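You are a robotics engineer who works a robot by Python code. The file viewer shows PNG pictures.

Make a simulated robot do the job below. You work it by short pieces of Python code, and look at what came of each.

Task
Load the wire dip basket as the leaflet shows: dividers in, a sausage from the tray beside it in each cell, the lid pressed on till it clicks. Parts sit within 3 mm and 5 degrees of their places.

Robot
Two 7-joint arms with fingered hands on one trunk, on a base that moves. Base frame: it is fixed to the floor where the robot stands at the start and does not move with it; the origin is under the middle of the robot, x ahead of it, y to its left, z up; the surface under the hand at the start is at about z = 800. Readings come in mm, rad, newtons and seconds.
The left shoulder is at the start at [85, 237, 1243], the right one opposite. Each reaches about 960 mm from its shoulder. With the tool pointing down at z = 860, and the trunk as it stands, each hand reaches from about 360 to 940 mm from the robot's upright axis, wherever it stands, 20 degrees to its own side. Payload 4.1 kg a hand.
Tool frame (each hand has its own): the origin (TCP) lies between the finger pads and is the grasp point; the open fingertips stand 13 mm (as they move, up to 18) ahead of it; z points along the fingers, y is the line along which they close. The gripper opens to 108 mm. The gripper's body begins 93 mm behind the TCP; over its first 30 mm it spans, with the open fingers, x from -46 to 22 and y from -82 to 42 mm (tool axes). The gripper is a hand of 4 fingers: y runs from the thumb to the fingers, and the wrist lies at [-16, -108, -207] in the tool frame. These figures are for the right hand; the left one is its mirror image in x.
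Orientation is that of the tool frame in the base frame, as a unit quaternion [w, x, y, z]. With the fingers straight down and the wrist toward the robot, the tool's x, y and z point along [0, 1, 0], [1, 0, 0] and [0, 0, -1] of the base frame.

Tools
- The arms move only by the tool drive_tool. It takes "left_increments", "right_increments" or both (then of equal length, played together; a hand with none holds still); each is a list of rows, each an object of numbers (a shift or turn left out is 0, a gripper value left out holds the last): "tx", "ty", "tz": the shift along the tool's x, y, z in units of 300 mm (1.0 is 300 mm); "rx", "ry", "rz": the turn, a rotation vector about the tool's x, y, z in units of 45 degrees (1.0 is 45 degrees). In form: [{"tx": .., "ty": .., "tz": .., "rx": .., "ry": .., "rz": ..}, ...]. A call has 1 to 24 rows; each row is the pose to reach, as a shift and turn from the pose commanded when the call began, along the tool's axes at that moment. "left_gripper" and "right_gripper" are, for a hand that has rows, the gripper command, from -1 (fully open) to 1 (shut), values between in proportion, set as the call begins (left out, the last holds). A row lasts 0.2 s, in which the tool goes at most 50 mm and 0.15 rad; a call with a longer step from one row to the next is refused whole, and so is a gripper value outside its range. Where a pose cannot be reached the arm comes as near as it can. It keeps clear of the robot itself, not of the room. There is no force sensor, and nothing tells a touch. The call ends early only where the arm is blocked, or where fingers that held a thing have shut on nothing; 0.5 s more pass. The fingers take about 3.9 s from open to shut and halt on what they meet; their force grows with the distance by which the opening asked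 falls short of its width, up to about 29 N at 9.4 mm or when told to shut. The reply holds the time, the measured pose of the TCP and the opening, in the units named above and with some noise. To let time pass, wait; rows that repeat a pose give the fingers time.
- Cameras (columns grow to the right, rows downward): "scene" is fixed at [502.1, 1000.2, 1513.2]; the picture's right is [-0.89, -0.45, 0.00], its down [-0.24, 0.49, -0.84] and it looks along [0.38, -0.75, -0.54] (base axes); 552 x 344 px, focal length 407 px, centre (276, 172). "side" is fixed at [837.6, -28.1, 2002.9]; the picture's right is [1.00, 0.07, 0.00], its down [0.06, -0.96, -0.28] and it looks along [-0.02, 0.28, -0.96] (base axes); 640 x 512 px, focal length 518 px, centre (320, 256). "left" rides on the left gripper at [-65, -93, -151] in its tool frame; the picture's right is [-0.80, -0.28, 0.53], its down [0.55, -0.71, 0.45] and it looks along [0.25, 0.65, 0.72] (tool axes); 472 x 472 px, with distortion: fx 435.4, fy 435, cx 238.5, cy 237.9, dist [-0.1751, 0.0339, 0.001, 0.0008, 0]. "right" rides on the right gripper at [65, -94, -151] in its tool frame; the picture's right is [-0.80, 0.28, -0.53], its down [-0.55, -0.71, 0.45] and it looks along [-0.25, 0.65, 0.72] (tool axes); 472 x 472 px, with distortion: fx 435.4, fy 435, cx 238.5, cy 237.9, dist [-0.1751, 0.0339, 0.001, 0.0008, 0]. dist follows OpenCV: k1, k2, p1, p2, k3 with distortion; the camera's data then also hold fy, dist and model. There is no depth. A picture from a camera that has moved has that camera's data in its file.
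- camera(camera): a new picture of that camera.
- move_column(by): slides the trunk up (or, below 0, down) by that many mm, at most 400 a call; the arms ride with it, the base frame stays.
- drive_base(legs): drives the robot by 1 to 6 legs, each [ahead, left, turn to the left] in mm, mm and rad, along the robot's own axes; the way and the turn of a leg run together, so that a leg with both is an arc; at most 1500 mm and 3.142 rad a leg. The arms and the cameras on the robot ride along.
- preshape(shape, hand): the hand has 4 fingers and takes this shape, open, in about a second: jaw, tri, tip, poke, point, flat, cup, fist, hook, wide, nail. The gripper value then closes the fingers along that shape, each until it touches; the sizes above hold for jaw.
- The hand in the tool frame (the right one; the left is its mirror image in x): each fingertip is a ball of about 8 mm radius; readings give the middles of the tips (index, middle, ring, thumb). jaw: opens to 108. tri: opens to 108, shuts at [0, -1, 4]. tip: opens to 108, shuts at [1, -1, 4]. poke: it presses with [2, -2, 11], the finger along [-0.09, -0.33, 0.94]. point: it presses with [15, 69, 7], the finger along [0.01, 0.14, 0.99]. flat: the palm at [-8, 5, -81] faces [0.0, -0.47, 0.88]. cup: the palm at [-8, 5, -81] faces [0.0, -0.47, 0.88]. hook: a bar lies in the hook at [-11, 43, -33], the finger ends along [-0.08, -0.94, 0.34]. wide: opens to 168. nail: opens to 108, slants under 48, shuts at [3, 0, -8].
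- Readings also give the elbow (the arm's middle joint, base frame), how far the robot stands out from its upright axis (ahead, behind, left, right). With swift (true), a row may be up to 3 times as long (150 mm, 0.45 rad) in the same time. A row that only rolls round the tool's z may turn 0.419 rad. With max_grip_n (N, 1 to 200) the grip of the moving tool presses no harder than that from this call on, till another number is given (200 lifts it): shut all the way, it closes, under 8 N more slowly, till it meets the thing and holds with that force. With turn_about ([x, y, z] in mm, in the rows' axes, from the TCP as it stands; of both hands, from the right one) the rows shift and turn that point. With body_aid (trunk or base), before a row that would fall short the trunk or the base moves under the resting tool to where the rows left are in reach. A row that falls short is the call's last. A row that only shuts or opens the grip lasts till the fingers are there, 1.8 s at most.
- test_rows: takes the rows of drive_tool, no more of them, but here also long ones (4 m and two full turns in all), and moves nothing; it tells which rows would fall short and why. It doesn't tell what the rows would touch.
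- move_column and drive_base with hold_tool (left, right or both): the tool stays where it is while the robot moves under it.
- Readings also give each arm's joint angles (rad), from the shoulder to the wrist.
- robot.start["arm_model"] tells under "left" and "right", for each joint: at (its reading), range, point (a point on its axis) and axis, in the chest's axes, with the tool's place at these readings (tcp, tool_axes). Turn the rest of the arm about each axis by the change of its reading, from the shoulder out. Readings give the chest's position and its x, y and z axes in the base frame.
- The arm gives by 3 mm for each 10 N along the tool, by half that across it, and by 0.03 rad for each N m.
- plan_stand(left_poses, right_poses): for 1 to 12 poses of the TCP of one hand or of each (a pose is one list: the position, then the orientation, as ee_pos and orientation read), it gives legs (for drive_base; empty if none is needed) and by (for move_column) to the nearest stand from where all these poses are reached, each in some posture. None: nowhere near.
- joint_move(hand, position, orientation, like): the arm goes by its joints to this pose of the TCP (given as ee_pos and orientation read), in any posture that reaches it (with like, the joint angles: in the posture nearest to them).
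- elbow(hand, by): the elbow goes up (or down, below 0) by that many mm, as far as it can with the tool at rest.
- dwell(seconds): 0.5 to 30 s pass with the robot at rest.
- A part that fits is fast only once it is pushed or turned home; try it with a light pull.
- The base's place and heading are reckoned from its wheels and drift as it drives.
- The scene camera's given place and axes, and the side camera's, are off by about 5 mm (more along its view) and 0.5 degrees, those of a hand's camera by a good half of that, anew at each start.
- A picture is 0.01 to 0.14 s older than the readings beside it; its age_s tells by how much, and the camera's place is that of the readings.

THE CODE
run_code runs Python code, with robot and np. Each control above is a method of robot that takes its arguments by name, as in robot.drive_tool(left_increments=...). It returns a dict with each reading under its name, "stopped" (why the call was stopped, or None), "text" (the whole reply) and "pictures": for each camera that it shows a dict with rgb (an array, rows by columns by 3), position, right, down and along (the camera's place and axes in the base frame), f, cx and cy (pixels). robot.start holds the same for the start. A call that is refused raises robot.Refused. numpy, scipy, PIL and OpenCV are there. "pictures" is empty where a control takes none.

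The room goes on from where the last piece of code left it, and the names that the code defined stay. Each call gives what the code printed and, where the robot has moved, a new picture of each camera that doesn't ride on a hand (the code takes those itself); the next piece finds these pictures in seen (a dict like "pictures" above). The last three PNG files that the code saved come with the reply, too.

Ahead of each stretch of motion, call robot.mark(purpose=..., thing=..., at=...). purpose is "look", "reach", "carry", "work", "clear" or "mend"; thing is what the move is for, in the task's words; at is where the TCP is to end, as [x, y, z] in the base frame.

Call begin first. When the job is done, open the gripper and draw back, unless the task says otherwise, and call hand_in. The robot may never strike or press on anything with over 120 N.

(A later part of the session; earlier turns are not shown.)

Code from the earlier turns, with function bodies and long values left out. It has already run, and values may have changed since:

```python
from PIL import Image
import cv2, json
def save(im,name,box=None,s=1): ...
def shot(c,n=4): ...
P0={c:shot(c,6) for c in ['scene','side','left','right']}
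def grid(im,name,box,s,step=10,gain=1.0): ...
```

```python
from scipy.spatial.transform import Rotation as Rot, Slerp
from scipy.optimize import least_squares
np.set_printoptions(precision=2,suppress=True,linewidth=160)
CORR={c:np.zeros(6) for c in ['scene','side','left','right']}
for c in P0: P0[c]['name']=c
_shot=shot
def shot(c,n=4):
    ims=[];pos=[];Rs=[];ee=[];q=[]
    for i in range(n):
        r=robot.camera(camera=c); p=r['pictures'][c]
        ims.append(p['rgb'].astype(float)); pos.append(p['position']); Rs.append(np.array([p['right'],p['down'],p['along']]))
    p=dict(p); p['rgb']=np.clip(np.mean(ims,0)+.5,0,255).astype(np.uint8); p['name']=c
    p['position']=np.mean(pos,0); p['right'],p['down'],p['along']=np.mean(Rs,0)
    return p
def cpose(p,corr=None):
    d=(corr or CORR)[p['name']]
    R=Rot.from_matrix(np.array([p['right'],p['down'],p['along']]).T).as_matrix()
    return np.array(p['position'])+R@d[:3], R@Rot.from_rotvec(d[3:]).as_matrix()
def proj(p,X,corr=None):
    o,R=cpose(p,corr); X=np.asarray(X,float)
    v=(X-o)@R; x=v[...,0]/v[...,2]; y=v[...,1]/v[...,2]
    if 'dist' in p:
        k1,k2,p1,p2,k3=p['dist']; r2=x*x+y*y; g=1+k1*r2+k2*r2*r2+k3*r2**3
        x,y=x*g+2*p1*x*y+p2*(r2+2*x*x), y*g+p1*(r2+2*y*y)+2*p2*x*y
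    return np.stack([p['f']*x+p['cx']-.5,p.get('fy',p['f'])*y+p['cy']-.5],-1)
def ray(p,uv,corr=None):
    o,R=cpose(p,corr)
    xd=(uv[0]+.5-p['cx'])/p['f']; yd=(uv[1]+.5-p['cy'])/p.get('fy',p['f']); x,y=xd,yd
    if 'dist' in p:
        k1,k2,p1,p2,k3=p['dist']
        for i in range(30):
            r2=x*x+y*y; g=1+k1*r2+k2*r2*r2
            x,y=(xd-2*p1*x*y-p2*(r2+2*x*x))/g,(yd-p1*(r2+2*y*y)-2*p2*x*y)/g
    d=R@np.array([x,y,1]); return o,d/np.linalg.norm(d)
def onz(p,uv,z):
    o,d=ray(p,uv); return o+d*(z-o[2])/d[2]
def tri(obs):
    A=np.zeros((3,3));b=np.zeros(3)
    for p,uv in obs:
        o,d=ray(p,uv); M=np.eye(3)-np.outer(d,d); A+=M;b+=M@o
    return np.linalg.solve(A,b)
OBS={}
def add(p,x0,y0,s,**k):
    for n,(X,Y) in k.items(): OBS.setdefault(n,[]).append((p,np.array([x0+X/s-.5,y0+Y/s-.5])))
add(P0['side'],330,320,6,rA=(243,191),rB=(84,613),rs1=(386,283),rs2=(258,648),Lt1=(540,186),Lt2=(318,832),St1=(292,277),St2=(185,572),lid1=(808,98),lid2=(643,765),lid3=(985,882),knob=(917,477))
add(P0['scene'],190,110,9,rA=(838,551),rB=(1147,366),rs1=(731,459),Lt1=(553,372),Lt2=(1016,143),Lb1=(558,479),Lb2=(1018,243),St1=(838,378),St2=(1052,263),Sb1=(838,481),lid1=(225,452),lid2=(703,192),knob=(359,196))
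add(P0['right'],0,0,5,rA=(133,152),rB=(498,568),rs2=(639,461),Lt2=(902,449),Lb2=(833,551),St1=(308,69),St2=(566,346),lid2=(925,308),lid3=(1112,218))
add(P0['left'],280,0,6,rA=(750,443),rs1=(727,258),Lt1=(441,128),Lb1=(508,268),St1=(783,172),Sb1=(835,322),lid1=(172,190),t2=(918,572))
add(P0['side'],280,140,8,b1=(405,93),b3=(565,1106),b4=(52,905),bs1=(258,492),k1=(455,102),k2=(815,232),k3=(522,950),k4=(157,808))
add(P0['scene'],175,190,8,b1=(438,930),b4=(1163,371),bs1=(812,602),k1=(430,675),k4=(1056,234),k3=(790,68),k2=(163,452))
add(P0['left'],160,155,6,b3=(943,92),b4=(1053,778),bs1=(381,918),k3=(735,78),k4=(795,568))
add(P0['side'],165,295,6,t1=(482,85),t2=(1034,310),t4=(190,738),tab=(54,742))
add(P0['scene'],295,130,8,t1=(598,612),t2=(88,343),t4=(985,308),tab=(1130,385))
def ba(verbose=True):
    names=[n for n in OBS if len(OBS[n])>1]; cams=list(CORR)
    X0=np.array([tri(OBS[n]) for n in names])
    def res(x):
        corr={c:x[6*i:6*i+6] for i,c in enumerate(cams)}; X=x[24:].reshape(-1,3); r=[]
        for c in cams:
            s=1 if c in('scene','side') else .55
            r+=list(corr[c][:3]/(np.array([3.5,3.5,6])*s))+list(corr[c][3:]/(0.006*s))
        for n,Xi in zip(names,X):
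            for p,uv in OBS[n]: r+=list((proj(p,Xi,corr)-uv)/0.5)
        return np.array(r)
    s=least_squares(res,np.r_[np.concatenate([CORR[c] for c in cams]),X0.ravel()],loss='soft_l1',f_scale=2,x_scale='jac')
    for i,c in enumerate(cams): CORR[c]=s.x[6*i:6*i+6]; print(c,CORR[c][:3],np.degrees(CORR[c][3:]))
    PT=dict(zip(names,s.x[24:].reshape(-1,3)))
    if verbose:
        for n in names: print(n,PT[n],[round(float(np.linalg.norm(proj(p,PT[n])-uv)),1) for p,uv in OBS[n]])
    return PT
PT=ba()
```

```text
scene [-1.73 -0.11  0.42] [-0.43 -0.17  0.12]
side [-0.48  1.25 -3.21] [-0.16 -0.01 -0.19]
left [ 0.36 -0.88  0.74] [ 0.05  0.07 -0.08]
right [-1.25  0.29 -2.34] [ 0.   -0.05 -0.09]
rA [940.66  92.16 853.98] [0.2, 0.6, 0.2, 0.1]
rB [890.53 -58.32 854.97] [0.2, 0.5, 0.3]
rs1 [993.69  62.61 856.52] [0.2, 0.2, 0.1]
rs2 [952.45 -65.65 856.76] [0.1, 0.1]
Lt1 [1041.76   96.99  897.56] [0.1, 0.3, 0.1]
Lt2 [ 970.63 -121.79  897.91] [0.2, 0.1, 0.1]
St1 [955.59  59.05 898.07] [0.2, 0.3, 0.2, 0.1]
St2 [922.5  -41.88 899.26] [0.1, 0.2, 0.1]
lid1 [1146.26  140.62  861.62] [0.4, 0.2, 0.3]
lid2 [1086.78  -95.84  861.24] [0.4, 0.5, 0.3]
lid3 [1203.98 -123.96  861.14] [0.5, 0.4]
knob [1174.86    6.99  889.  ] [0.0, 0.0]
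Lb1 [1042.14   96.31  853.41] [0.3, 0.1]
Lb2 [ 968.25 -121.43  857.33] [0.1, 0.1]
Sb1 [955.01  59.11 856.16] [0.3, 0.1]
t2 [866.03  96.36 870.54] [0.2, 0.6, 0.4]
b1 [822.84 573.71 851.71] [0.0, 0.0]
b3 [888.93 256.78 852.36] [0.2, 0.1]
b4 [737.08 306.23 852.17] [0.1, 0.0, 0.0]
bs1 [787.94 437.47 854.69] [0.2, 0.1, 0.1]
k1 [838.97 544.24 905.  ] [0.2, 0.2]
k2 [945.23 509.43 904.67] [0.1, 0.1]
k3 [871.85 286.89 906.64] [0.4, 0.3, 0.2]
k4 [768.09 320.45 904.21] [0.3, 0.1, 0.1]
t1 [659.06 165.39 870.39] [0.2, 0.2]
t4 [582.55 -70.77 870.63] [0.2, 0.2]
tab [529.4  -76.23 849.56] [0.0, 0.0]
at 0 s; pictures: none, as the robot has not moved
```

```python
TH=np.radians(-18.0)
RT=Rot.from_euler('z',TH).as_matrix()   # table axes (u ahead, v left)
def T(X): return np.asarray(X,float)@RT
def W(U): return np.asarray(U,float)@RT.T
for n in PT: print(n,T(PT[n]))
for n,a,b in [('leaf top -v',(476,220.5),(180,107.5)),('leaf bot -v',(382,236),(229.5,221.5)),('leaf bot +v',(436,90),(57,329))]:
    print(n,T(tri([(P0['side'],a),(P0['scene'],b)])))
for uv in [(168,356),(157,418),(128,308),(152,352),(143,417)]:
    print([onz(P0['side'],uv,z) for z in (50,300)])
AM=robot.start['arm_model']
def fk(h,q):
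    m=AM[h]; R=np.eye(3); t=np.zeros(3); pts=[];axs=[]
    for i in range(7):
        p=np.array(m['point'][i]); a=np.array(m['axis'][i]); a/=np.linalg.norm(a)
        pts.append(R@p+t); axs.append(R@a)
        Ri=Rot.from_rotvec(a*(q[i]-m['at'][i])).as_matrix()
        t=R@(p-Ri@p)+t; R=R@Ri
    return R@np.array(m['tcp'])+t, R@np.array(m['tool_axes']).T, np.array(pts),np.array(axs)
RD=np.array([[0,1,0],[1,0,0],[0,0,-1.]]).T
def Ryaw(deg,tilt=0):  # tool down, yaw relative to the table; tilt about tool x
    return Rot.from_euler('z',TH+np.radians(deg)).as_matrix()@RD@Rot.from_euler('x',tilt,degrees=True).as_matrix()
def ik(h,p,R,q0):
    lo,hi=np.array(AM[h]['range']).T; q=np.array(q0,float)
    for it in range(60):
        pp,RR,pts,axs=fk(h,q)
        e=np.r_[(p-pp)/300,Rot.from_matrix(R@RR.T).as_rotvec()]
        if np.linalg.norm(e)<1e-4: break
        J=np.vstack([np.cross(axs,pp-pts).T/300,axs.T])
        dq=J.T@np.linalg.solve(J@J.T+1e-3*np.eye(6),e)
        q=np.clip(q+dq*min(1,.2/np.abs(dq).max()),lo+.03,hi-.03)
    return q,np.linalg.norm(e)*300,pts[3]
def sim(h,u0,v0,hd,dz,poses):
    Rb=Rot.from_euler('z',hd,degrees=True).as_matrix(); c=W([u0,v0,1236+dz]); q=np.array(AM[h]['at']); lo,hi=np.array(AM[h]['range']).T
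    p0,R0,_,_=fk(h,q)
    for n,U,R in poses:
        p1=Rb.T@(W(U)-c); R1=Rb.T@R; sl=Slerp([0,1],Rot.from_matrix([R0,R1])); em=0
        for s in np.linspace(0,1,12)[1:]:
            q,e,el=ik(h,p0+(p1-p0)*s,sl(s).as_matrix(),q); em=max(em,e)
        print('  ',n,q,'err %.1f margin %.2f'%(em,np.minimum(q-lo,hi-q).min()),'elbow',T(Rb@el+c).round())
        p0,R0=p1,R1
poses=[('long',[960,299,890],Ryaw(0)),('bask',[686,659,892],Ryaw(0)),('short',[890,299,890],Ryaw(0)),('bask90',[686,659,892],Ryaw(90)),('s1',[615,260,875],Ryaw(0)),('s4',[690,160,875],Ryaw(72)),('bask',[660,715,912],Ryaw(0)),('lid',[1115,370,880],Ryaw(10)),('bask',[686,659,930],Ryaw(6))]
for st in [(190,560,0,0),(190,640,0,0),(100,560,0,0)]:
    print(st); sim('right',*st,poses)
```

```text
rA [866.14 378.33 853.98]
rB [864.97 219.73 854.97]
rs1 [925.71 366.61 856.52]
rs2 [926.12 231.89 856.76]
Lt1 [960.8  414.16 897.56]
Lt2 [960.76 184.11 897.91]
St1 [890.57 351.45 898.07]
St2 [890.29 245.23 899.26]
lid1 [1046.7   487.95  861.62]
lid2 [1063.21  244.69  861.24]
lid3 [1183.36  254.16  861.14]
knob [1115.2  369.7  889. ]
Lb1 [961.37 413.64 853.41]
Lb2 [958.39 183.72 857.33]
Sb1 [890.   351.33 856.16]
t2 [793.86 359.26 870.54]
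b1 [605.28 799.9  851.71]
b3 [766.07 518.91 852.36]
b4 [606.37 519.01 852.17]
bs1 [614.19 659.55 854.69]
k1 [629.73 776.85 905.  ]
k2 [741.54 776.59 904.67]
k3 [740.52 542.27 906.64]
k4 [631.47 542.11 904.21]
t1 [575.7  360.96 870.39]
t4 [575.91 112.72 870.63]
tab [527.04  91.1  849.56]
leaf top -v [ 950.05  639.47 1113.8 ]
leaf bot -v [798.6  638.52 855.13]
leaf bot +v [ 792.56 1059.72  853.9 ]
[array([263.72, 109.73,  50.  ]), array([337.04,  91.83, 300.  ])]
[array([ 257.2 , -111.52,   50.  ]), array([ 331.35, -101.13,  300.  ])]
[array([ 84.2 , 278.59,  50.  ]), array([180.47, 239.11, 300.  ])]
[array([201.97, 120.23,  50.  ]), array([283.18, 101.  , 300.  ])]
[array([ 206.3 , -111.56,   50.  ]), array([ 286.96, -101.16,  300.  ])]
(190, 560, 0, 0)
   long [ 0.59  1.24 -0.62  1.46 -2.2   0.98 -2.44] err 0.0 margin 0.56 elbow [ 591.   83. 1150.]
   bask [ 0.83  0.53 -0.91  2.09 -2.75  1.97 -1.65] err 0.0 margin 0.04 elbow [ 661.  324. 1034.]
   short [ 0.48  1.37 -0.63  1.73 -2.24  0.99 -2.23] err 0.0 margin 0.62 elbow [ 558.   49. 1177.]
   bask90 [ 1.37  0.94 -1.71  1.83 -1.57  0.45 -2.97] err 99.0 margin 0.03 elbow [ 714.  256. 1250.]
   s1 [ 0.37  1.84 -1.08  2.48 -2.83  0.98 -1.32] err 46.6 margin 0.03 elbow [ 475.    8. 1321.]
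   s4 [-1.07  2.21  0.11  1.73 -2.83 -0.59 -2.19] err 21.0 margin 0.03 elbow [ 533.   73. 1387.]
   bask [-1.12  2.54  1.24  2.18 -2.14  1.36 -0.58] err 393.2 margin 0.03 elbow [ 606.  195. 1432.]
   lid [-1.12  2.54  0.95  1.09 -0.67  0.29 -2.97] err 476.4 margin 0.03 elbow [ 609.  191. 1424.]
   bask [-1.12  2.54  0.64  2.45  0.5  -1.12 -2.97] err 392.8 margin 0.03 elbow [ 609.  184. 1417.]
(190, 640, 0, 0)
   long [ 0.48  1.33 -0.58  1.37 -2.03  0.85 -2.63] err 0.0 margin 0.37 elbow [ 562.  135. 1166.]
   bask [ 0.71  0.73 -0.83  2.26 -2.71  1.93 -1.69] err 0.0 margin 0.08 elbow [ 642.  319. 1038.]
   short [ 0.36  1.49 -0.6   1.63 -2.08  0.79 -2.39] err 0.0 margin 0.61 elbow [ 525.  104. 1209.]
   bask90 [ 1.07  1.14 -1.4   1.92 -1.56  0.61 -2.97] err 163.8 margin 0.03 elbow [ 668.  241. 1204.]
   s1 [ 0.9   2.03 -1.77  2.45 -2.83  0.68 -1.29] err 53.5 margin 0.03 elbow [ 427.   87. 1370.]
   s4 [-1.12  2.17  0.1   1.52 -2.83 -0.8  -2.24] err 35.0 margin 0.03 elbow [ 523.  140. 1377.]
   bask [-1.12  2.54  1.17  2.25 -2.21  1.32 -0.63] err 308.2 margin 0.03 elbow [ 607.  274. 1430.]
   lid [-1.12  2.37  1.09  1.15 -0.46  0.47 -2.97] err 578.1 margin 0.03 elbow [ 578.  218. 1418.]
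   bask [-1.06  2.54  0.44  2.48  0.31 -1.02 -2.97] err 432.2 margin 0.03 elbow [ 602.  261. 1426.]
(100, 560, 0, 0)
   long [ 0.77  1.06 -0.63  1.04 -2.14  0.93 -2.73] err 0.0 margin 0.27 elbow [ 551.  146. 1134.]
   bask [ 0.89  0.6  -0.88  1.87 -2.68  1.76 -1.76] err 0.0 margin 0.18 elbow [ 587.  309. 1065.]
   short [ 0.64  1.21 -0.66  1.38 -2.17  0.96 -2.49] err 0.0 margin 0.51 elbow [ 513.   94. 1151.]
   bask90 [ 0.96  0.83 -1.04  1.51 -1.57  0.92 -2.97] err 224.9 margin 0.03 elbow [ 596.  245. 1119.]
   s1 [ 0.84  1.77 -1.43  2.31 -2.64  0.84 -1.49] err 158.6 margin 0.20 elbow [ 417.   20. 1315.]
   s4 [ 0.07  1.02  0.25  1.19 -1.57  1.51 -2.97] err 468.7 margin 0.03 elbow [ 388.   56. 1045.]
   bask [ 1.02  0.49 -0.95  1.81 -2.65  1.83 -1.66] err 384.6 margin 0.18 elbow [ 601.  369. 1086.]
   lid [ 1.5   0.63 -0.15  0.06 -1.95  0.84 -2.97] err 478.6 margin 0.03 elbow [ 637.  371. 1297.]
   bask [ 1.04  0.7  -0.97  1.9  -2.51  1.67 -1.74] err 331.1 margin 0.33 elbow [ 611.  299. 1124.]
at 0 s; pictures: none, as the robot has not moved
```

```python
def ik(h,p,R,q0):
    lo,hi=np.array(AM[h]['range']).T; q=np.array(q0,float)
    for it in range(40):
        pp,RR,pts,axs=fk(h,q)
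        e=np.r_[(p-pp)/300,Rot.from_matrix(R@RR.T).as_rotvec()]
        if np.linalg.norm(e)<1e-4 and it>10: break
        J=np.vstack([np.cross(axs,pp-pts).T/300,axs.T])
        Ji=J.T@np.linalg.inv(J@J.T+1e-3*np.eye(6)); dq=Ji@e
        if it<10:
            g=0.01*(1/(q-lo)**2-1/(hi-q)**2); g=(np.eye(7)-Ji@J)@g; dq+=g*min(1,.03/np.abs(g).max())
        q=np.clip(q+dq*min(1,.2/np.abs(dq).max()),lo+.03,hi-.03)
    return q,np.linalg.norm(e)*300,pts[3]
poses=[('long',[960,299,890],Ryaw(0)),('bask',[686,659,892],Ryaw(0)),('short',[890,299,890],Ryaw(0)),('bask90',[686,659,892],Ryaw(-90)),('s1',[615,270,875],Ryaw(0)),('s4',[690,155,875],Ryaw(-108)),('bask',[660,715,912],Ryaw(0)),('bask',[660,600,912],Ryaw(0)),('lid',[1115,370,880],Ryaw(-10)),('bask',[686,659,930],Ryaw(-14))]
for st in [(170,330,-40,0),(170,400,-45,0),(100,300,-18,0),(170,330,-40,80)]:
    print(st); sim('left',*st,poses)
def quat(R):
    x,y,z,w=Rot.from_matrix(R).as_quat(); return [w,x,y,z]
r=robot.plan_stand(left_poses=[list(W(U))+quat(R) for n,U,R in poses]); print(r['text'])
```

```text
(170, 330, -40, 0)
   long [ 0.96  0.84 -1.15  1.6   0.59 -1.28  1.45] err 0.0 margin 0.72 elbow [ 686.  613. 1121.]
   bask [-0.24  1.98 -0.86  2.35 -0.19 -0.69  2.27] err 0.0 margin 0.16 elbow [ 473.  856. 1363.]
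   short [ 0.83  0.84 -1.05  1.84  0.49 -1.47  1.51] err 0.0 margin 0.54 elbow [ 665.  635. 1086.]
   bask90 [ 0.55  1.91 -1.18  2.04  2.52 -0.63 -1.54] err 0.0 margin 0.34 elbow [ 485.  857. 1347.]
   s1 [ 1.18  0.74 -1.83  2.48  0.48 -1.85  2.46] err 41.9 margin 0.04 elbow [ 707.  552. 1154.]
   s4 [ 1.28  0.85 -1.59  1.96  1.42 -0.57 -0.15] err 0.0 margin 0.55 elbow [ 715.  571. 1210.]
   bask [ 0.65  2.12 -1.85  2.31 -0.45 -0.5   2.38] err 0.0 margin 0.21 elbow [ 418.  861. 1398.]
   bask [-0.9   2.34 -0.29  2.45 -0.31 -0.85  2.71] err 0.0 margin 0.06 elbow [ 555.  761. 1422.]
   lid [-1.12  2.54  0.55  1.19  0.59 -0.05  2.24] err 425.5 margin 0.03 elbow [ 614.  678. 1415.]
   bask [-0.05  2.14 -1.05  2.27 -0.55 -0.39  2.49] err 362.4 margin 0.24 elbow [ 463.  834. 1419.]
(170, 400, -45, 0)
   long [ 0.99  0.82 -1.18  1.57  0.6  -1.32  1.53] err 0.0 margin 0.69 elbow [ 712.  625. 1125.]
   bask [-0.66  1.85 -0.38  2.47 -0.04 -0.93  2.13] err 2.3 margin 0.04 elbow [ 504.  917. 1322.]
   short [ 0.83  0.79 -1.03  1.79  0.47 -1.54  1.55] err 10.2 margin 0.47 elbow [ 689.  643. 1077.]
   bask90 [ 0.66  1.94 -1.32  2.2   2.41 -0.46 -1.36] err 0.0 margin 0.31 elbow [ 521.  899. 1357.]
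   s1 [ 1.37  0.65 -1.91  2.4   0.67 -1.76  2.66] err 33.4 margin 0.12 elbow [ 730.  514. 1204.]
   s4 [ 1.65  0.71 -2.1   1.88  1.39 -0.13  0.16] err 0.0 margin 0.47 elbow [ 729.  509. 1312.]
   bask [ 0.83  2.11 -2.08  2.47 -0.35 -0.72  2.28] err 14.8 margin 0.05 elbow [ 459.  914. 1385.]
   bask [-1.02  2.5  -0.2   2.48 -0.24 -1.02  2.88] err 37.9 margin 0.03 elbow [ 624.  740. 1425.]
   lid [-1.12  2.54  0.49  1.2   0.64 -0.08  2.3 ] err 416.3 margin 0.03 elbow [ 642.  709. 1415.]
   bask [-0.41  2.22 -0.75  2.39 -0.5  -0.59  2.58] err 351.3 margin 0.12 elbow [ 533.  847. 1434.]
(100, 300, -18, 0)
   long [ 1.32  0.13 -1.32  0.62  0.88 -0.9   0.98] err 0.0 margin 0.54 elbow [ 550.  469. 1146.]
   bask [ 0.65  1.34 -1.1   2.11  0.56 -0.94  1.25] err 0.0 margin 0.41 elbow [ 323.  888. 1177.]
   short [ 1.19  0.34 -1.26  1.18  0.65 -1.14  1.24] err 0.0 margin 0.74 elbow [ 546.  561. 1120.]
   bask90 [ 0.85  1.23 -0.97  1.61  2.03 -1.14 -1.21] err 0.0 margin 0.83 elbow [ 383.  859. 1186.]
   s1 [ 0.94  0.44 -1.39  2.08  0.34 -1.74  1.7 ] err 0.0 margin 0.27 elbow [ 496.  624. 1041.]
   s4 [ 1.32  0.31 -1.36  1.34  1.81 -0.92 -0.79] err 0.0 margin 0.71 elbow [ 560.  535. 1163.]
   bask [ 0.55  1.5  -1.01  2.14  0.63 -0.82  1.19] err 0.0 margin 0.37 elbow [ 277.  908. 1217.]
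   bask [ 0.59  1.23 -0.96  2.25  0.52 -1.19  1.27] err 0.0 margin 0.26 elbow [ 331.  875. 1139.]
   lid [ 1.33  0.09 -1.62  0.2   1.65 -0.59  0.31] err 143.0 margin 0.16 elbow [ 552.  488. 1145.]
   bask [ 2.11  1.22 -2.54  1.89 -1.04 -0.15 -2.97] err 1449.8 margin 0.03 elbow [ 407.  780. 1456.]
(170, 330, -40, 80)
   long [ 0.84  0.73 -1.12  1.45  0.46 -1.18  1.43] err 0.0 margin 0.82 elbow [ 666.  596. 1145.]
   bask [-0.3   1.65 -0.78  2.22 -0.16 -0.77  2.01] err 0.0 margin 0.29 elbow [ 449.  889. 1326.]
   short [ 0.7   0.74 -1.04  1.69  0.34 -1.36  1.48] err 0.0 margin 0.65 elbow [ 638.  623. 1113.]
   bask90 [ 0.93  1.73 -2.06  1.8  -0.    0.52  0.7 ] err 0.0 margin 0.50 elbow [ 528.  846. 1378.]
   s1 [ 0.1   0.27 -0.91  2.14 -0.39 -1.81  1.22] err 0.0 margin 0.20 elbow [405. 575. 945.]
   s4 [ 0.86  0.7  -1.2   1.83  1.25 -0.86 -0.34] err 0.0 margin 0.69 elbow [ 666.  584. 1141.]
   bask [-0.67  1.87 -0.59  2.14 -0.49 -0.61  2.46] err 0.0 margin 0.37 elbow [ 457.  874. 1407.]
   bask [-0.13  1.61 -0.94  2.4  -0.11 -1.01  1.96] err 0.0 margin 0.11 elbow [ 464.  883. 1305.]
   lid [ 1.08  0.51 -1.15  0.47  1.05 -0.64  0.56] err 0.0 margin 0.43 elbow [ 691.  480. 1183.]
   bask [-0.56  1.82 -0.53  2.19 -0.33 -0.5   2.08] err 0.0 margin 0.33 elbow [ 454.  879. 1390.]
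legs: [[300.0, 150.0, 0.0], [0.0, 0.0, -0.524]]
by: 0.0
at 0 s; pictures: scene, side
```

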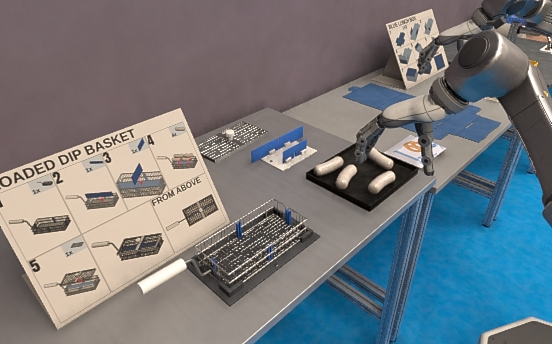

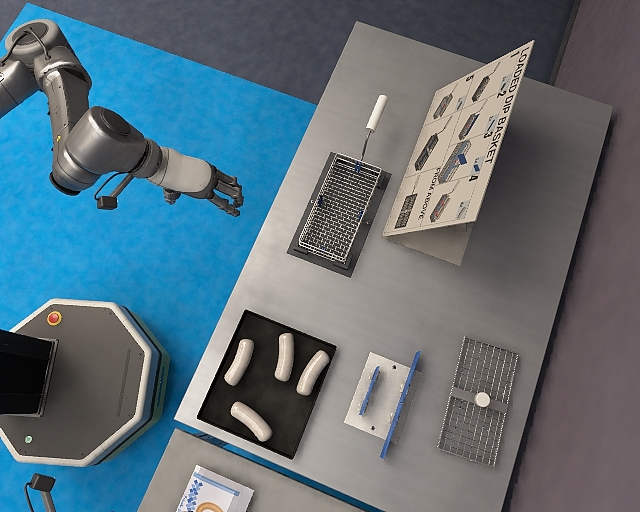

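```python
robot.mark(purpose='reach',thing='long divider',at=[float(x) for x in W([960.8,274,886])])
r=robot.drive_base(legs=[[168,236,-0.316]]); print(r['text'])
r=robot.preshape(shape='tri',hand='left'); print(r['text'])
P1={c:shot(c,6) for c in ['scene','side','left','right']}
save(np.hstack([P1['left']['rgb'],P1['right']['rgb']]),'a.png',s=1.5)
```

```text
time: 2.6
left_ee_pos: [865.3, 329.8, 1105.9]
left_orientation: [0.0, 0.805, 0.593, 0.0]
left_grip_width: 107.6
left_shape: jaw
left_fingertips: [[-9.0, 61.1, 4.1], [9.3, 60.5, 4.4], [28.2, 62.8, 0.1], [6.9, -61.6, 2.1]]
left_joint angles: [0.766, 1.21, -0.482, 2.269, 1.012, -1.574, 1.03]
left_elbow: [633.7, 664.1, 1176.6]
right_ee_pos: [693.9, -175.2, 1105.6]
right_orientation: [-0.001, 0.805, 0.593, -0.001]
right_grip_width: 107.9
right_shape: jaw
right_fingertips: [[9.2, 60.6, 4.4], [-10.7, 62.4, 4.5], [-27.4, 62.0, 0.0], [-6.7, -61.0, 2.1]]
right_joint angles: [1.052, 1.124, -0.606, 2.009, -2.059, 1.606, -2.197]
right_elbow: [368.9, -393.8, 1219.5]
trunk travel left (down, up): [-743.0, 197.0]
robot x, y, heading: [200.0, 206.4, -0.302]
stands out: [679.0, 289.0, 643.0, 606.0]
chest position: [206.6, 207.1, 1236.5]
chest axes: [[0.9552, -0.2959, -0.0038], [0.2959, 0.9552, -0.0002], [0.0037, -0.0009, 1.0]]
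time: 3.5
left_ee_pos: [865.3, 329.7, 1105.7]
left_orientation: [0.0, 0.805, 0.593, 0.0]
left_grip_width: 105.5
left_shape: tri
left_fingertips: [[-10.0, 61.6, 4.1], [9.3, 60.5, 4.4], [26.3, -8.3, -55.0], [6.9, -61.6, 2.1]]
left_joint angles: [0.766, 1.21, -0.483, 2.269, 1.011, -1.574, 1.03]
left_elbow: [633.7, 664.1, 1176.6]
right_ee_pos: [693.9, -175.4, 1105.5]
right_orientation: [-0.001, 0.805, 0.593, -0.001]
right_grip_width: 107.9
right_shape: jaw
right_fingertips: [[9.2, 60.6, 4.4], [-10.7, 62.4, 4.5], [-27.4, 62.0, 0.0], [-6.7, -61.0, 2.1]]
right_joint angles: [1.052, 1.124, -0.606, 2.009, -2.059, 1.604, -2.197]
right_elbow: [368.9, -393.8, 1219.5]
trunk travel left (down, up): [-743.0, 197.0]
robot x, y, heading: [199.9, 206.4, -0.302]
stands out: [679.0, 289.0, 643.0, 606.0]
chest position: [206.5, 207.1, 1236.5]
chest axes: [[0.9552, -0.2959, -0.0038], [0.2959, 0.9552, -0.0003], [0.0038, -0.0009, 1.0]]
at 3 s; pictures: scene, side, a.png
```

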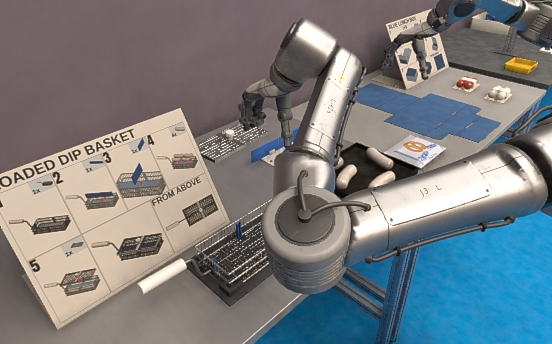

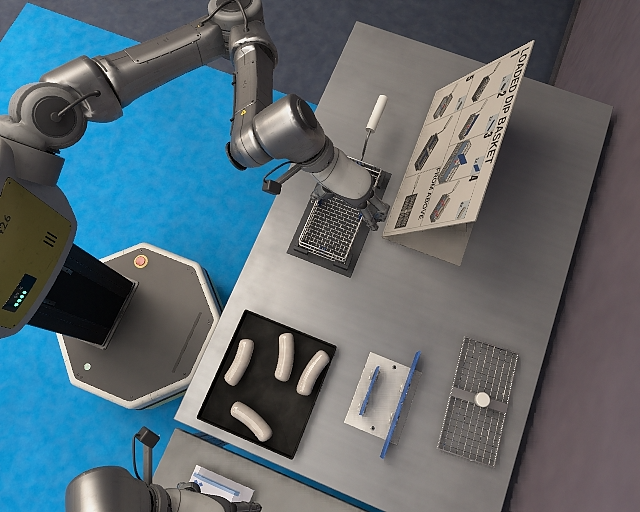

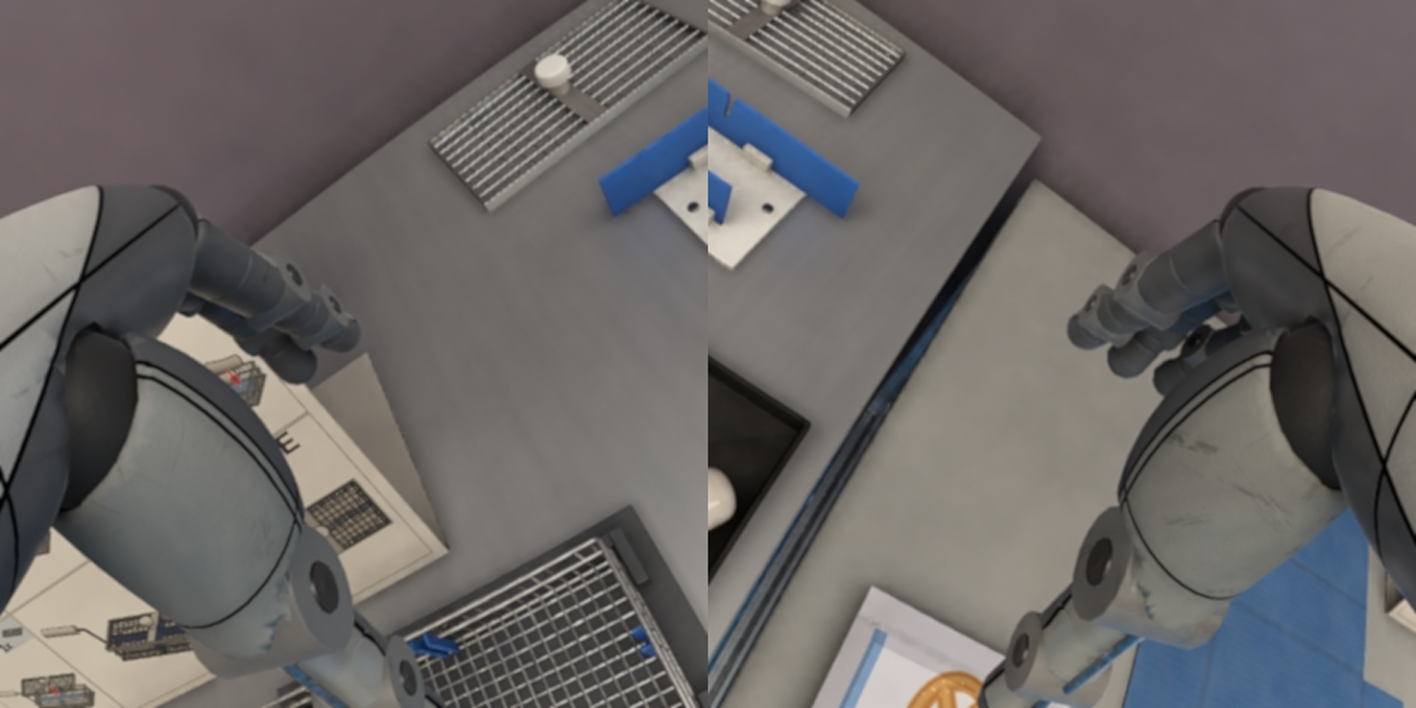

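```python
def over(p,name,box=None,s=3,pts=None,lines=None,gain=1.0,step=20):
    im=p['rgb']; box=box or (0,0,im.shape[1],im.shape[0])
    grid(p,name,box,s,step,gain); c=np.array(Image.open(name))
    f=lambda X: tuple(int(round(a)) for a in ((proj(p,X)-box[:2]+.5)*s-.5))
    for n,X in (pts or {}).items():
        o,R=cpose(p); v=(np.array(X)-o)@R
        if v[2]<=0 or np.hypot(*v[:2])/v[2]>1: continue
        a=f(X); cv2.circle(c,a,2,(255,0,0),-1); cv2.putText(c,n,(a[0]+5,a[1]-5),0,.4,(255,255,0),1)
    for L in (lines or []):
        L=np.array(L,float); o,R=cpose(p)
        for A,B in zip(L[:-1],L[1:]):
            S=[A+(B-A)*t for t in np.linspace(0,1,15)]
            for a,b in zip(S[:-1],S[1:]):
                v=(a-o)@R; w=(b-o)@R
                if min(v[2],w[2])>0 and max(np.hypot(*v[:2])/v[2],np.hypot(*w[:2])/w[2])<1.1: cv2.line(c,f(a),f(b),(255,60,0),1,cv2.LINE_AA)
    Image.fromarray(c).save(name)
over(P1['left'],'a.png',(270,0,472,170),6,PT)
over(P1['left'],'b.png',(250,320,472,472),6,PT)
over(P1['right'],'c.png',(0,0,150,190),6,PT)
```

```text
at 3 s; pictures: a.png, b.png, c.png
```

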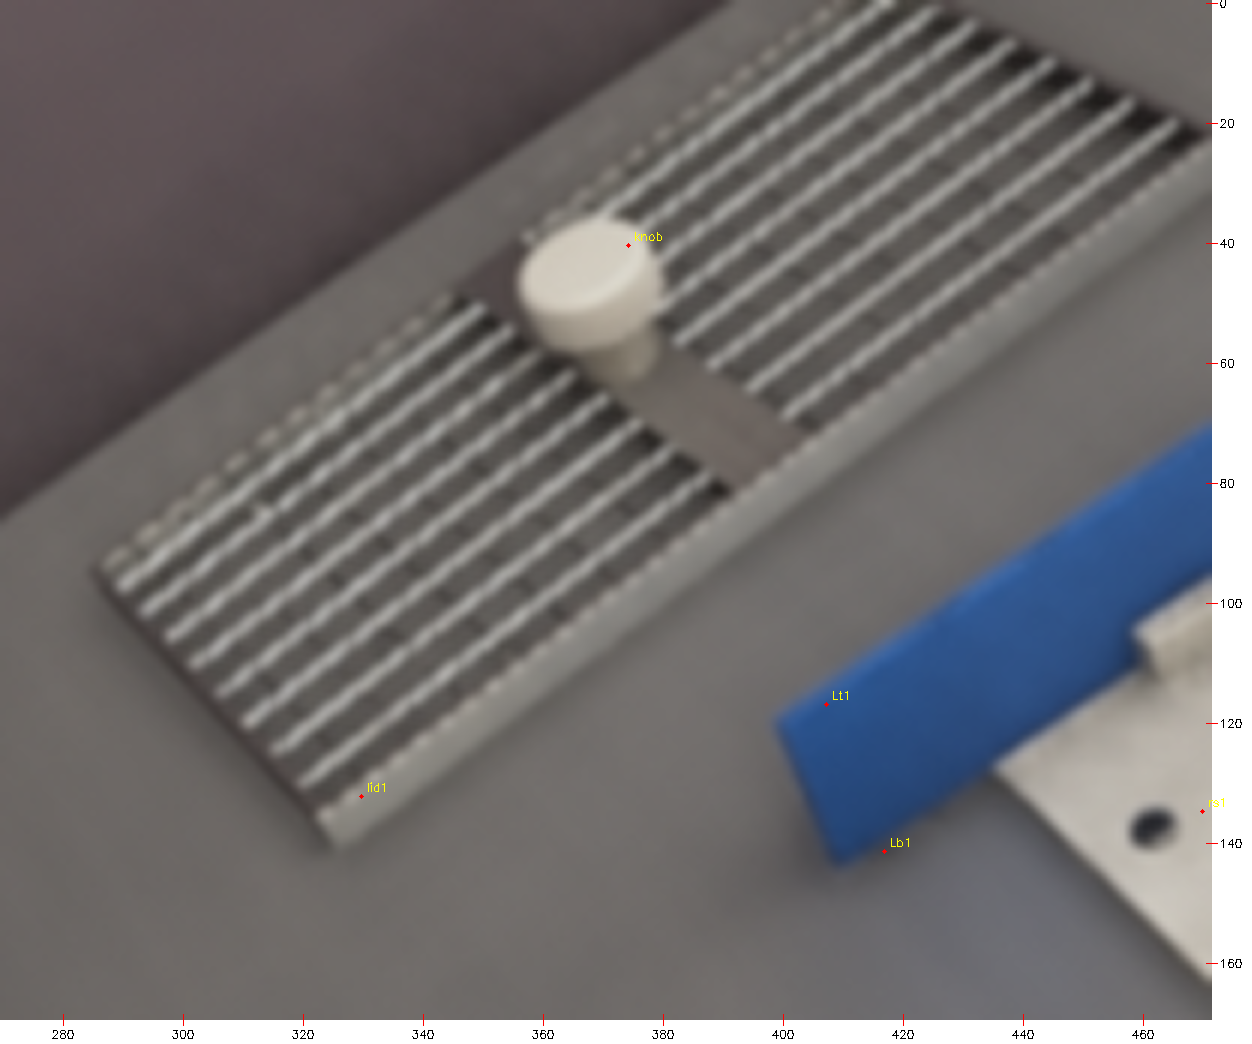

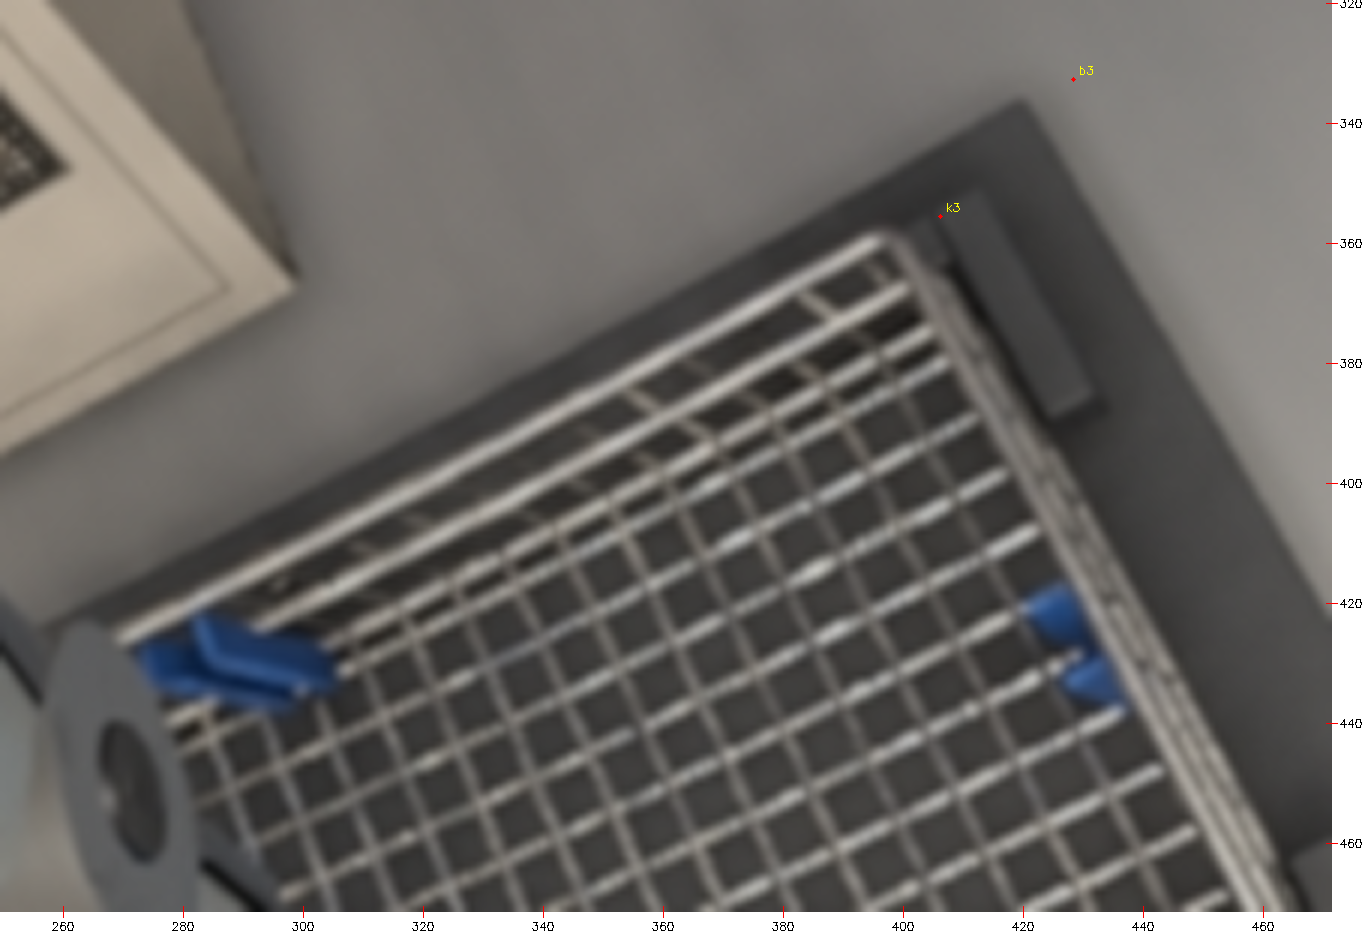

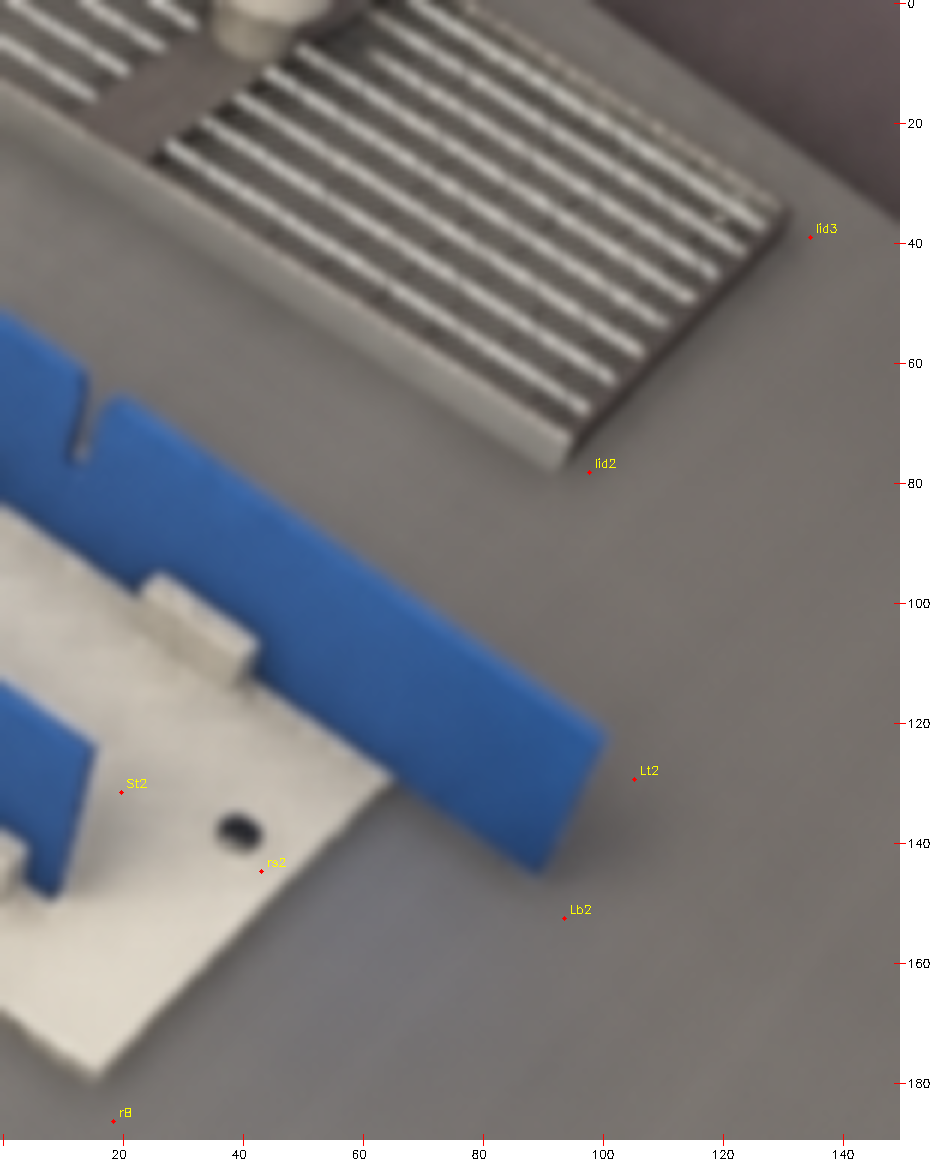

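```python
CORR['s1']=np.zeros(6); STAND='s1'; SC=np.array([900.,200,900])
for c in ['left','right']: P1[c]['stand']='s1'
def r2w(X,R=None,st=None,corr=None):
    d=(corr or CORR)[st or STAND]; Q=Rot.from_rotvec(d[3:]).as_matrix()
    Y=Q@(np.asarray(X,float)-SC)+SC+d[:3]
    return Y if R is None else (Y,Q@R)
def w2r(X,R=None):
    d=CORR[STAND]; Q=Rot.from_rotvec(d[3:]).as_matrix()
    Y=Q.T@(np.asarray(X,float)-SC-d[:3])+SC
    return Y if R is None else (Y,Q.T@R)
def cpose(p,corr=None):
    d=(corr or CORR)[p['name']]
    if 'R0' not in p: p['R0']=Rot.from_matrix(np.array([p['right'],p['down'],p['along']]).T).as_matrix()
    R=p['R0']; o,R=np.array(p['position'])+R@d[:3], R@Rot.from_rotvec(d[3:]).as_matrix()
    if 'stand' in p: o,R=r2w(o,R,p['stand'],corr)
    return o,R
def q2R(q): return Rot.from_quat([q[1],q[2],q[3],q[0]]).as_matrix()
def shot(c,n=4):
    ims=[];pos=[];Rs=[];ee=[];Q=[]
    for i in range(n):
        r=robot.camera(camera=c); p=r['pictures'][c]
        ims.append(p['rgb'].astype(float)); pos.append(p['position']); Rs.append(np.array([p['right'],p['down'],p['along']]))
        if 'left_ee_pos' in r: ee.append(r['left_ee_pos']); Q.append(q2R(r['left_orientation']))
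    p=dict(p); p['rgb']=np.clip(np.mean(ims,0)+.5,0,255).astype(np.uint8); p['name']=c
    p['position']=np.mean(pos,0); p['right'],p['down'],p['along']=np.mean(Rs,0)
    if c in('left','right'): p['stand']=STAND
    if ee: p['ee']=(np.mean(ee,0),Rot.from_matrix(Q).mean().as_matrix())
    return p
def ba(verbose=True):
    names=[n for n in OBS if len(OBS[n])>1]; cams=list(CORR); nc=6*len(cams)
    X0=np.array([tri(OBS[n]) for n in names])
    G={}
    for i,n in enumerate(names):
        for p,uv in OBS[n]: g=G.setdefault(id(p),[p,[],[]]); g[1].append(i); g[2].append(uv)
    def res(x):
        corr={c:x[6*i:6*i+6] for i,c in enumerate(cams)}; X=x[nc:].reshape(-1,3); r=[]
        for c in cams:
            if c in('s1','s2','s3'): r+=list(corr[c]/np.array([30,30,1,.001,.001,.03])); continue
            s=1 if c in('scene','side') else .55
            r+=list(corr[c][:3]/(np.array([3.5,3.5,6])*s))+list(corr[c][3:]/(0.006*s))
        for p,ii,uv in G.values(): r+=list(((proj(p,X[ii],corr)-np.array(uv))/0.5).ravel())
        return np.array(r)
    s=least_squares(res,np.r_[np.concatenate([CORR[c] for c in cams]),X0.ravel()],loss='soft_l1',f_scale=2,x_scale='jac')
    for i,c in enumerate(cams): CORR[c]=s.x[6*i:6*i+6]; print(c,CORR[c][:3],np.degrees(CORR[c][3:]))
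    PT=dict(zip(names,s.x[nc:].reshape(-1,3)))
    if verbose:
        for n in names: print(n,T(PT[n]),[round(float(np.linalg.norm(proj(p,PT[n])-uv)),1) for p,uv in OBS[n]])
    return PT
add(P1['left'],270,0,6,knob=(586,263),lid1=(318,817),Lt1=(773,719),Lb1=(836,868),rs1=(1153,828),lid4=(92,570))
add(P0['side'],330,320,6,lid4=(1133,207))
add(P1['left'],250,320,6,b3=(1023,97),k3=(884,236))
add(P1['right'],0,0,6,lid2=(571,436),lid3=(791,206),Lt2=(611,735),Lb2=(540,878),St2=(98,746),rs2=(239,833),rB=(94,1076))
PT=ba()
r=robot.camera(camera='left'); print(r.keys())
```

```text
scene [-1.92 -0.64  0.02] [-0.48 -0.2   0.06]
side [-1.3   0.5  -3.99] [-0.19  0.06 -0.27]
left [ 0.51 -1.25  2.46] [ 0.02  0.07 -0.13]
right [-1.34  0.54 -3.34] [-0.02 -0.02 -0.06]
s1 [-4.73 -6.33 -0.61] [ 0.01  0.01 -0.35]
rA [866.78 379.04 853.34] [0.2, 0.6, 0.1, 0.1]
rB [865.95 220.05 853.92] [0.2, 0.6, 0.5, 0.1]
rs1 [926.59 367.33 855.61] [0.1, 0.2, 0.1, 0.1]
rs2 [927.03 232.23 855.37] [0.2, 0.3, 0.3]
Lt1 [962.13 414.91 896.88] [0.3, 0.3, 0.2, 0.4]
Lt2 [962.06 184.43 897.07] [0.2, 0.1, 0.1, 0.1]
St1 [891.32 352.2  897.39] [0.1, 0.3, 0.1, 0.0]
St2 [891.2  245.86 898.47] [0.1, 0.2, 0.1, 0.1]
lid1 [1047.73  488.96  860.32] [0.4, 0.0, 0.3, 0.2]
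lid2 [1064.84  244.85  860.57] [0.6, 0.3, 0.3, 0.4]
lid3 [1185.12  254.09  860.55] [0.1, 0.6, 0.4]
knob [1116.53  370.18  887.71] [0.2, 0.0, 0.1]
Lb1 [962.46 414.44 852.45] [0.3, 0.2, 0.1]
Lb2 [959.27 184.11 856.21] [0.0, 0.2, 0.2]
Sb1 [890.7  352.09 855.56] [0.3, 0.1]
t2 [794.66 359.87 869.92] [0.1, 0.5, 0.5]
b1 [605.48 800.49 851.29] [0.1, 0.0]
b3 [766.38 519.45 851.85] [0.3, 0.2, 0.2]
b4 [607.04 519.24 851.78] [0.1, 0.1, 0.1]
bs1 [614.83 659.74 853.98] [0.4, 0.2, 0.2]
k1 [629.93 777.46 904.69] [0.3, 0.2]
k2 [741.8  777.38 904.32] [0.1, 0.1]
k3 [740.81 542.76 906.14] [0.4, 0.2, 0.1, 0.2]
k4 [632.06 542.34 903.77] [0.4, 0.1, 0.2]
t1 [576.31 361.13 869.93] [0.2, 0.2]
t4 [576.75 112.67 870.11] [0.2, 0.3]
tab [527.9   90.99 849.05] [0.0, 0.0]
lid4 [1171.17  496.62  856.56] [0.4, 0.5]
dict_keys(['stopped', 'text', 'taken', 'pictures'])
at 3 s; pictures: none, as the robot has not moved
```

```python
from scipy.interpolate import PchipInterpolator
print(r['text'][:600]); print(r['taken'])
LAST={'left_ee_pos':[865.3,329.75,1105.8],'left_orientation':[0,0.805,0.593,0]}
def cur(): return r2w(LAST['left_ee_pos'],q2R(LAST['left_orientation']))
CMD=list(cur())
def mkrows(way,p0,R0,step=40,rstep=.13,smooth=True):
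    # way: list of (table position, R); returns rows relative to p0,R0
    Ps=[p0]+[W(w[0]) for w in way]; Rs=[R0]+[w[1] for w in way]
    st=[w[2] if len(w)>2 else step for w in way]
    d=[max(np.linalg.norm(Ps[i+1]-Ps[i])/st[i],Rot.from_matrix(Rs[i].T@Rs[i+1]).magnitude()/rstep,1e-3) for i in range(len(way))]
    t=np.r_[0,np.cumsum(d)]; n=int(np.ceil(t[-1]-1e-6)); sl=Slerp(t,Rot.from_matrix(Rs))
    f=PchipInterpolator(t,T(np.array(Ps)))
    while True:
        ts=np.linspace(0,t[-1],n+1); ts[-1]=t[-1]; PP=W(f(ts))
        if np.linalg.norm(np.diff(PP,axis=0),axis=1).max()<49: break
        n+=1
    rows=[]
    for s,p in zip(ts[1:],PP[1:]):
        a=R0.T@(p-p0)/300; b=Rot.from_matrix(R0.T@sl(s).as_matrix()).as_rotvec()/(np.pi/4)
        rows.append(dict(zip(['tx','ty','tz','rx','ry','rz'],map(float,np.r_[a,b]))))
    return rows
def ypr(R): return np.degrees(Rot.from_matrix(RT.T@R@RD.T).as_euler('xyz'))
def report():
    p,R=cur(); print('t',LAST.get('time'),'stopped',LAST.get('stopped'),'at',T(p),'rot',ypr(R),'cmd',T(CMD[0]),'w',LAST.get('left_grip_width'),'\n  q',LAST.get('left_joint angles'),'tips',LAST.get('left_fingertips'),'chest z',LAST['chest position'][2])
def go(way,w=None,step=40,rstep=.13,meas=False,**k):
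    global LAST,CMD
    p0,R0=cur() if meas else CMD
    rows=mkrows(way,p0,R0,step,rstep)
    if w is not None: k['left_gripper']=float(np.clip(1-2*w/108,-1,1))
    LAST=robot.drive_tool(left_increments=rows,**k); CMD=[W(way[-1][0]),way[-1][1]]
    report()
    if LAST['stopped']: print(LAST['text']); raise RuntimeError('stopped')
def test(way,step=40,rstep=.13):
    rows=mkrows(way,*CMD,step,rstep); print(len(rows),robot.test_rows(left_increments=rows)['text'])
def grip(w,**k):
    global LAST
    LAST=robot.drive_tool(left_increments=[{'tx':0.0}],left_gripper=float(np.clip(1-2*w/108,-1,1)),**k); report()
def mark(p,t,U): robot.mark(purpose=p,thing=t,at=[float(x) for x in w2r(W(U))])
way=[([900,320,1020],Ryaw(0)),([961.5,275,935],Ryaw(0),25)]
test(way+[([961.5,275,886],Ryaw(0))])
```

```text
taken

15 every row is in reach
left fingertips at the last pose, as now bent (base frame): [[1059.0, -57.0, 883.0], [1065.0, -38.0, 883.0], [1005.0, -1.0, 945.0], [948.0, -4.0, 886.0]]
at 3 s; pictures: scene, side
```

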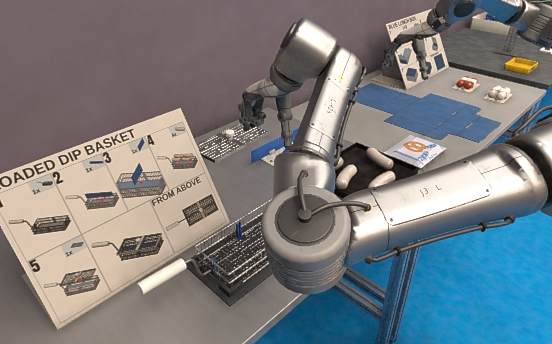

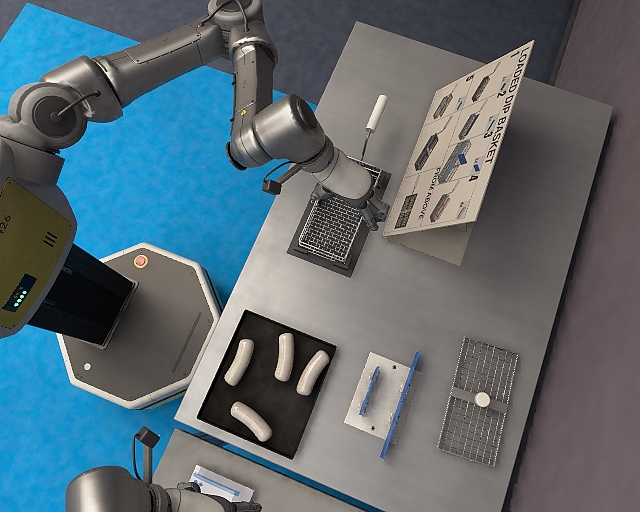

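```python
mark('reach','long divider',[961.5,275,886])
go(way,w=34)
print(LAST['text']); print(LAST['pictures'].keys())
P2={c:shot(c,6) for c in ['scene','side','left','right']}
over(P2['left'],'a.png',(120,170,472,472),4,PT)
over(P2['right'],'b.png',(0,0,150,190),6,PT)
```

```text
t 7.5 stopped None at [960.03 274.54 937.01] rot [ 0.17  0.04 -0.08] cmd [961.5 275.  935. ] w 34.2 
  q [1.204, 0.281, -1.03, 1.047, 0.613, -1.196, 1.004] tips [[-8.5, 24.2, 4.9], [9.8, 25.0, 4.0], [27.4, -7.5, -60.1], [2.5, -26.7, 3.0]] chest z 1237.3
time: 7.5
left_ee_pos: [1004.0, -28.6, 937.7]
left_orientation: [-0.001, 0.808, 0.59, 0.001]
left_grip_width: 34.2
left_shape: tri
left_fingertips: [[-8.5, 24.2, 4.9], [9.8, 25.0, 4.0], [27.4, -7.5, -60.1], [2.5, -26.7, 3.0]]
left_joint angles: [1.204, 0.281, -1.03, 1.047, 0.613, -1.196, 1.004]
left_elbow: [704.7, 300.3, 1122.5]
right_ee_pos: [694.6, -178.3, 1105.1]
right_orientation: [-0.002, 0.805, 0.593, 0.0]
right_grip_width: 107.9
right_shape: jaw
right_fingertips: [[9.2, 60.6, 4.4], [-10.7, 62.4, 4.5], [-27.4, 62.0, 0.0], [-6.7, -61.0, 2.1]]
right_joint angles: [1.052, 1.124, -0.604, 2.012, -2.059, 1.606, -2.194]
right_elbow: [368.9, -393.8, 1219.5]
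left joints allow a turn about the tool's z of: [1.047, -0.698]
trunk travel left (down, up): [-743.0, 197.0]
robot x, y, heading: [199.9, 206.4, -0.302]
stands out: [901.0, 289.0, 319.0, 608.0]
chest position: [206.1, 203.9, 1237.3]
chest axes: [[0.9552, -0.2959, -0.0048], [0.2959, 0.9552, 0.0012], [0.0042, -0.0025, 1.0]]
dict_keys([])
at 8 s; pictures: scene, side, a.png, b.png
```

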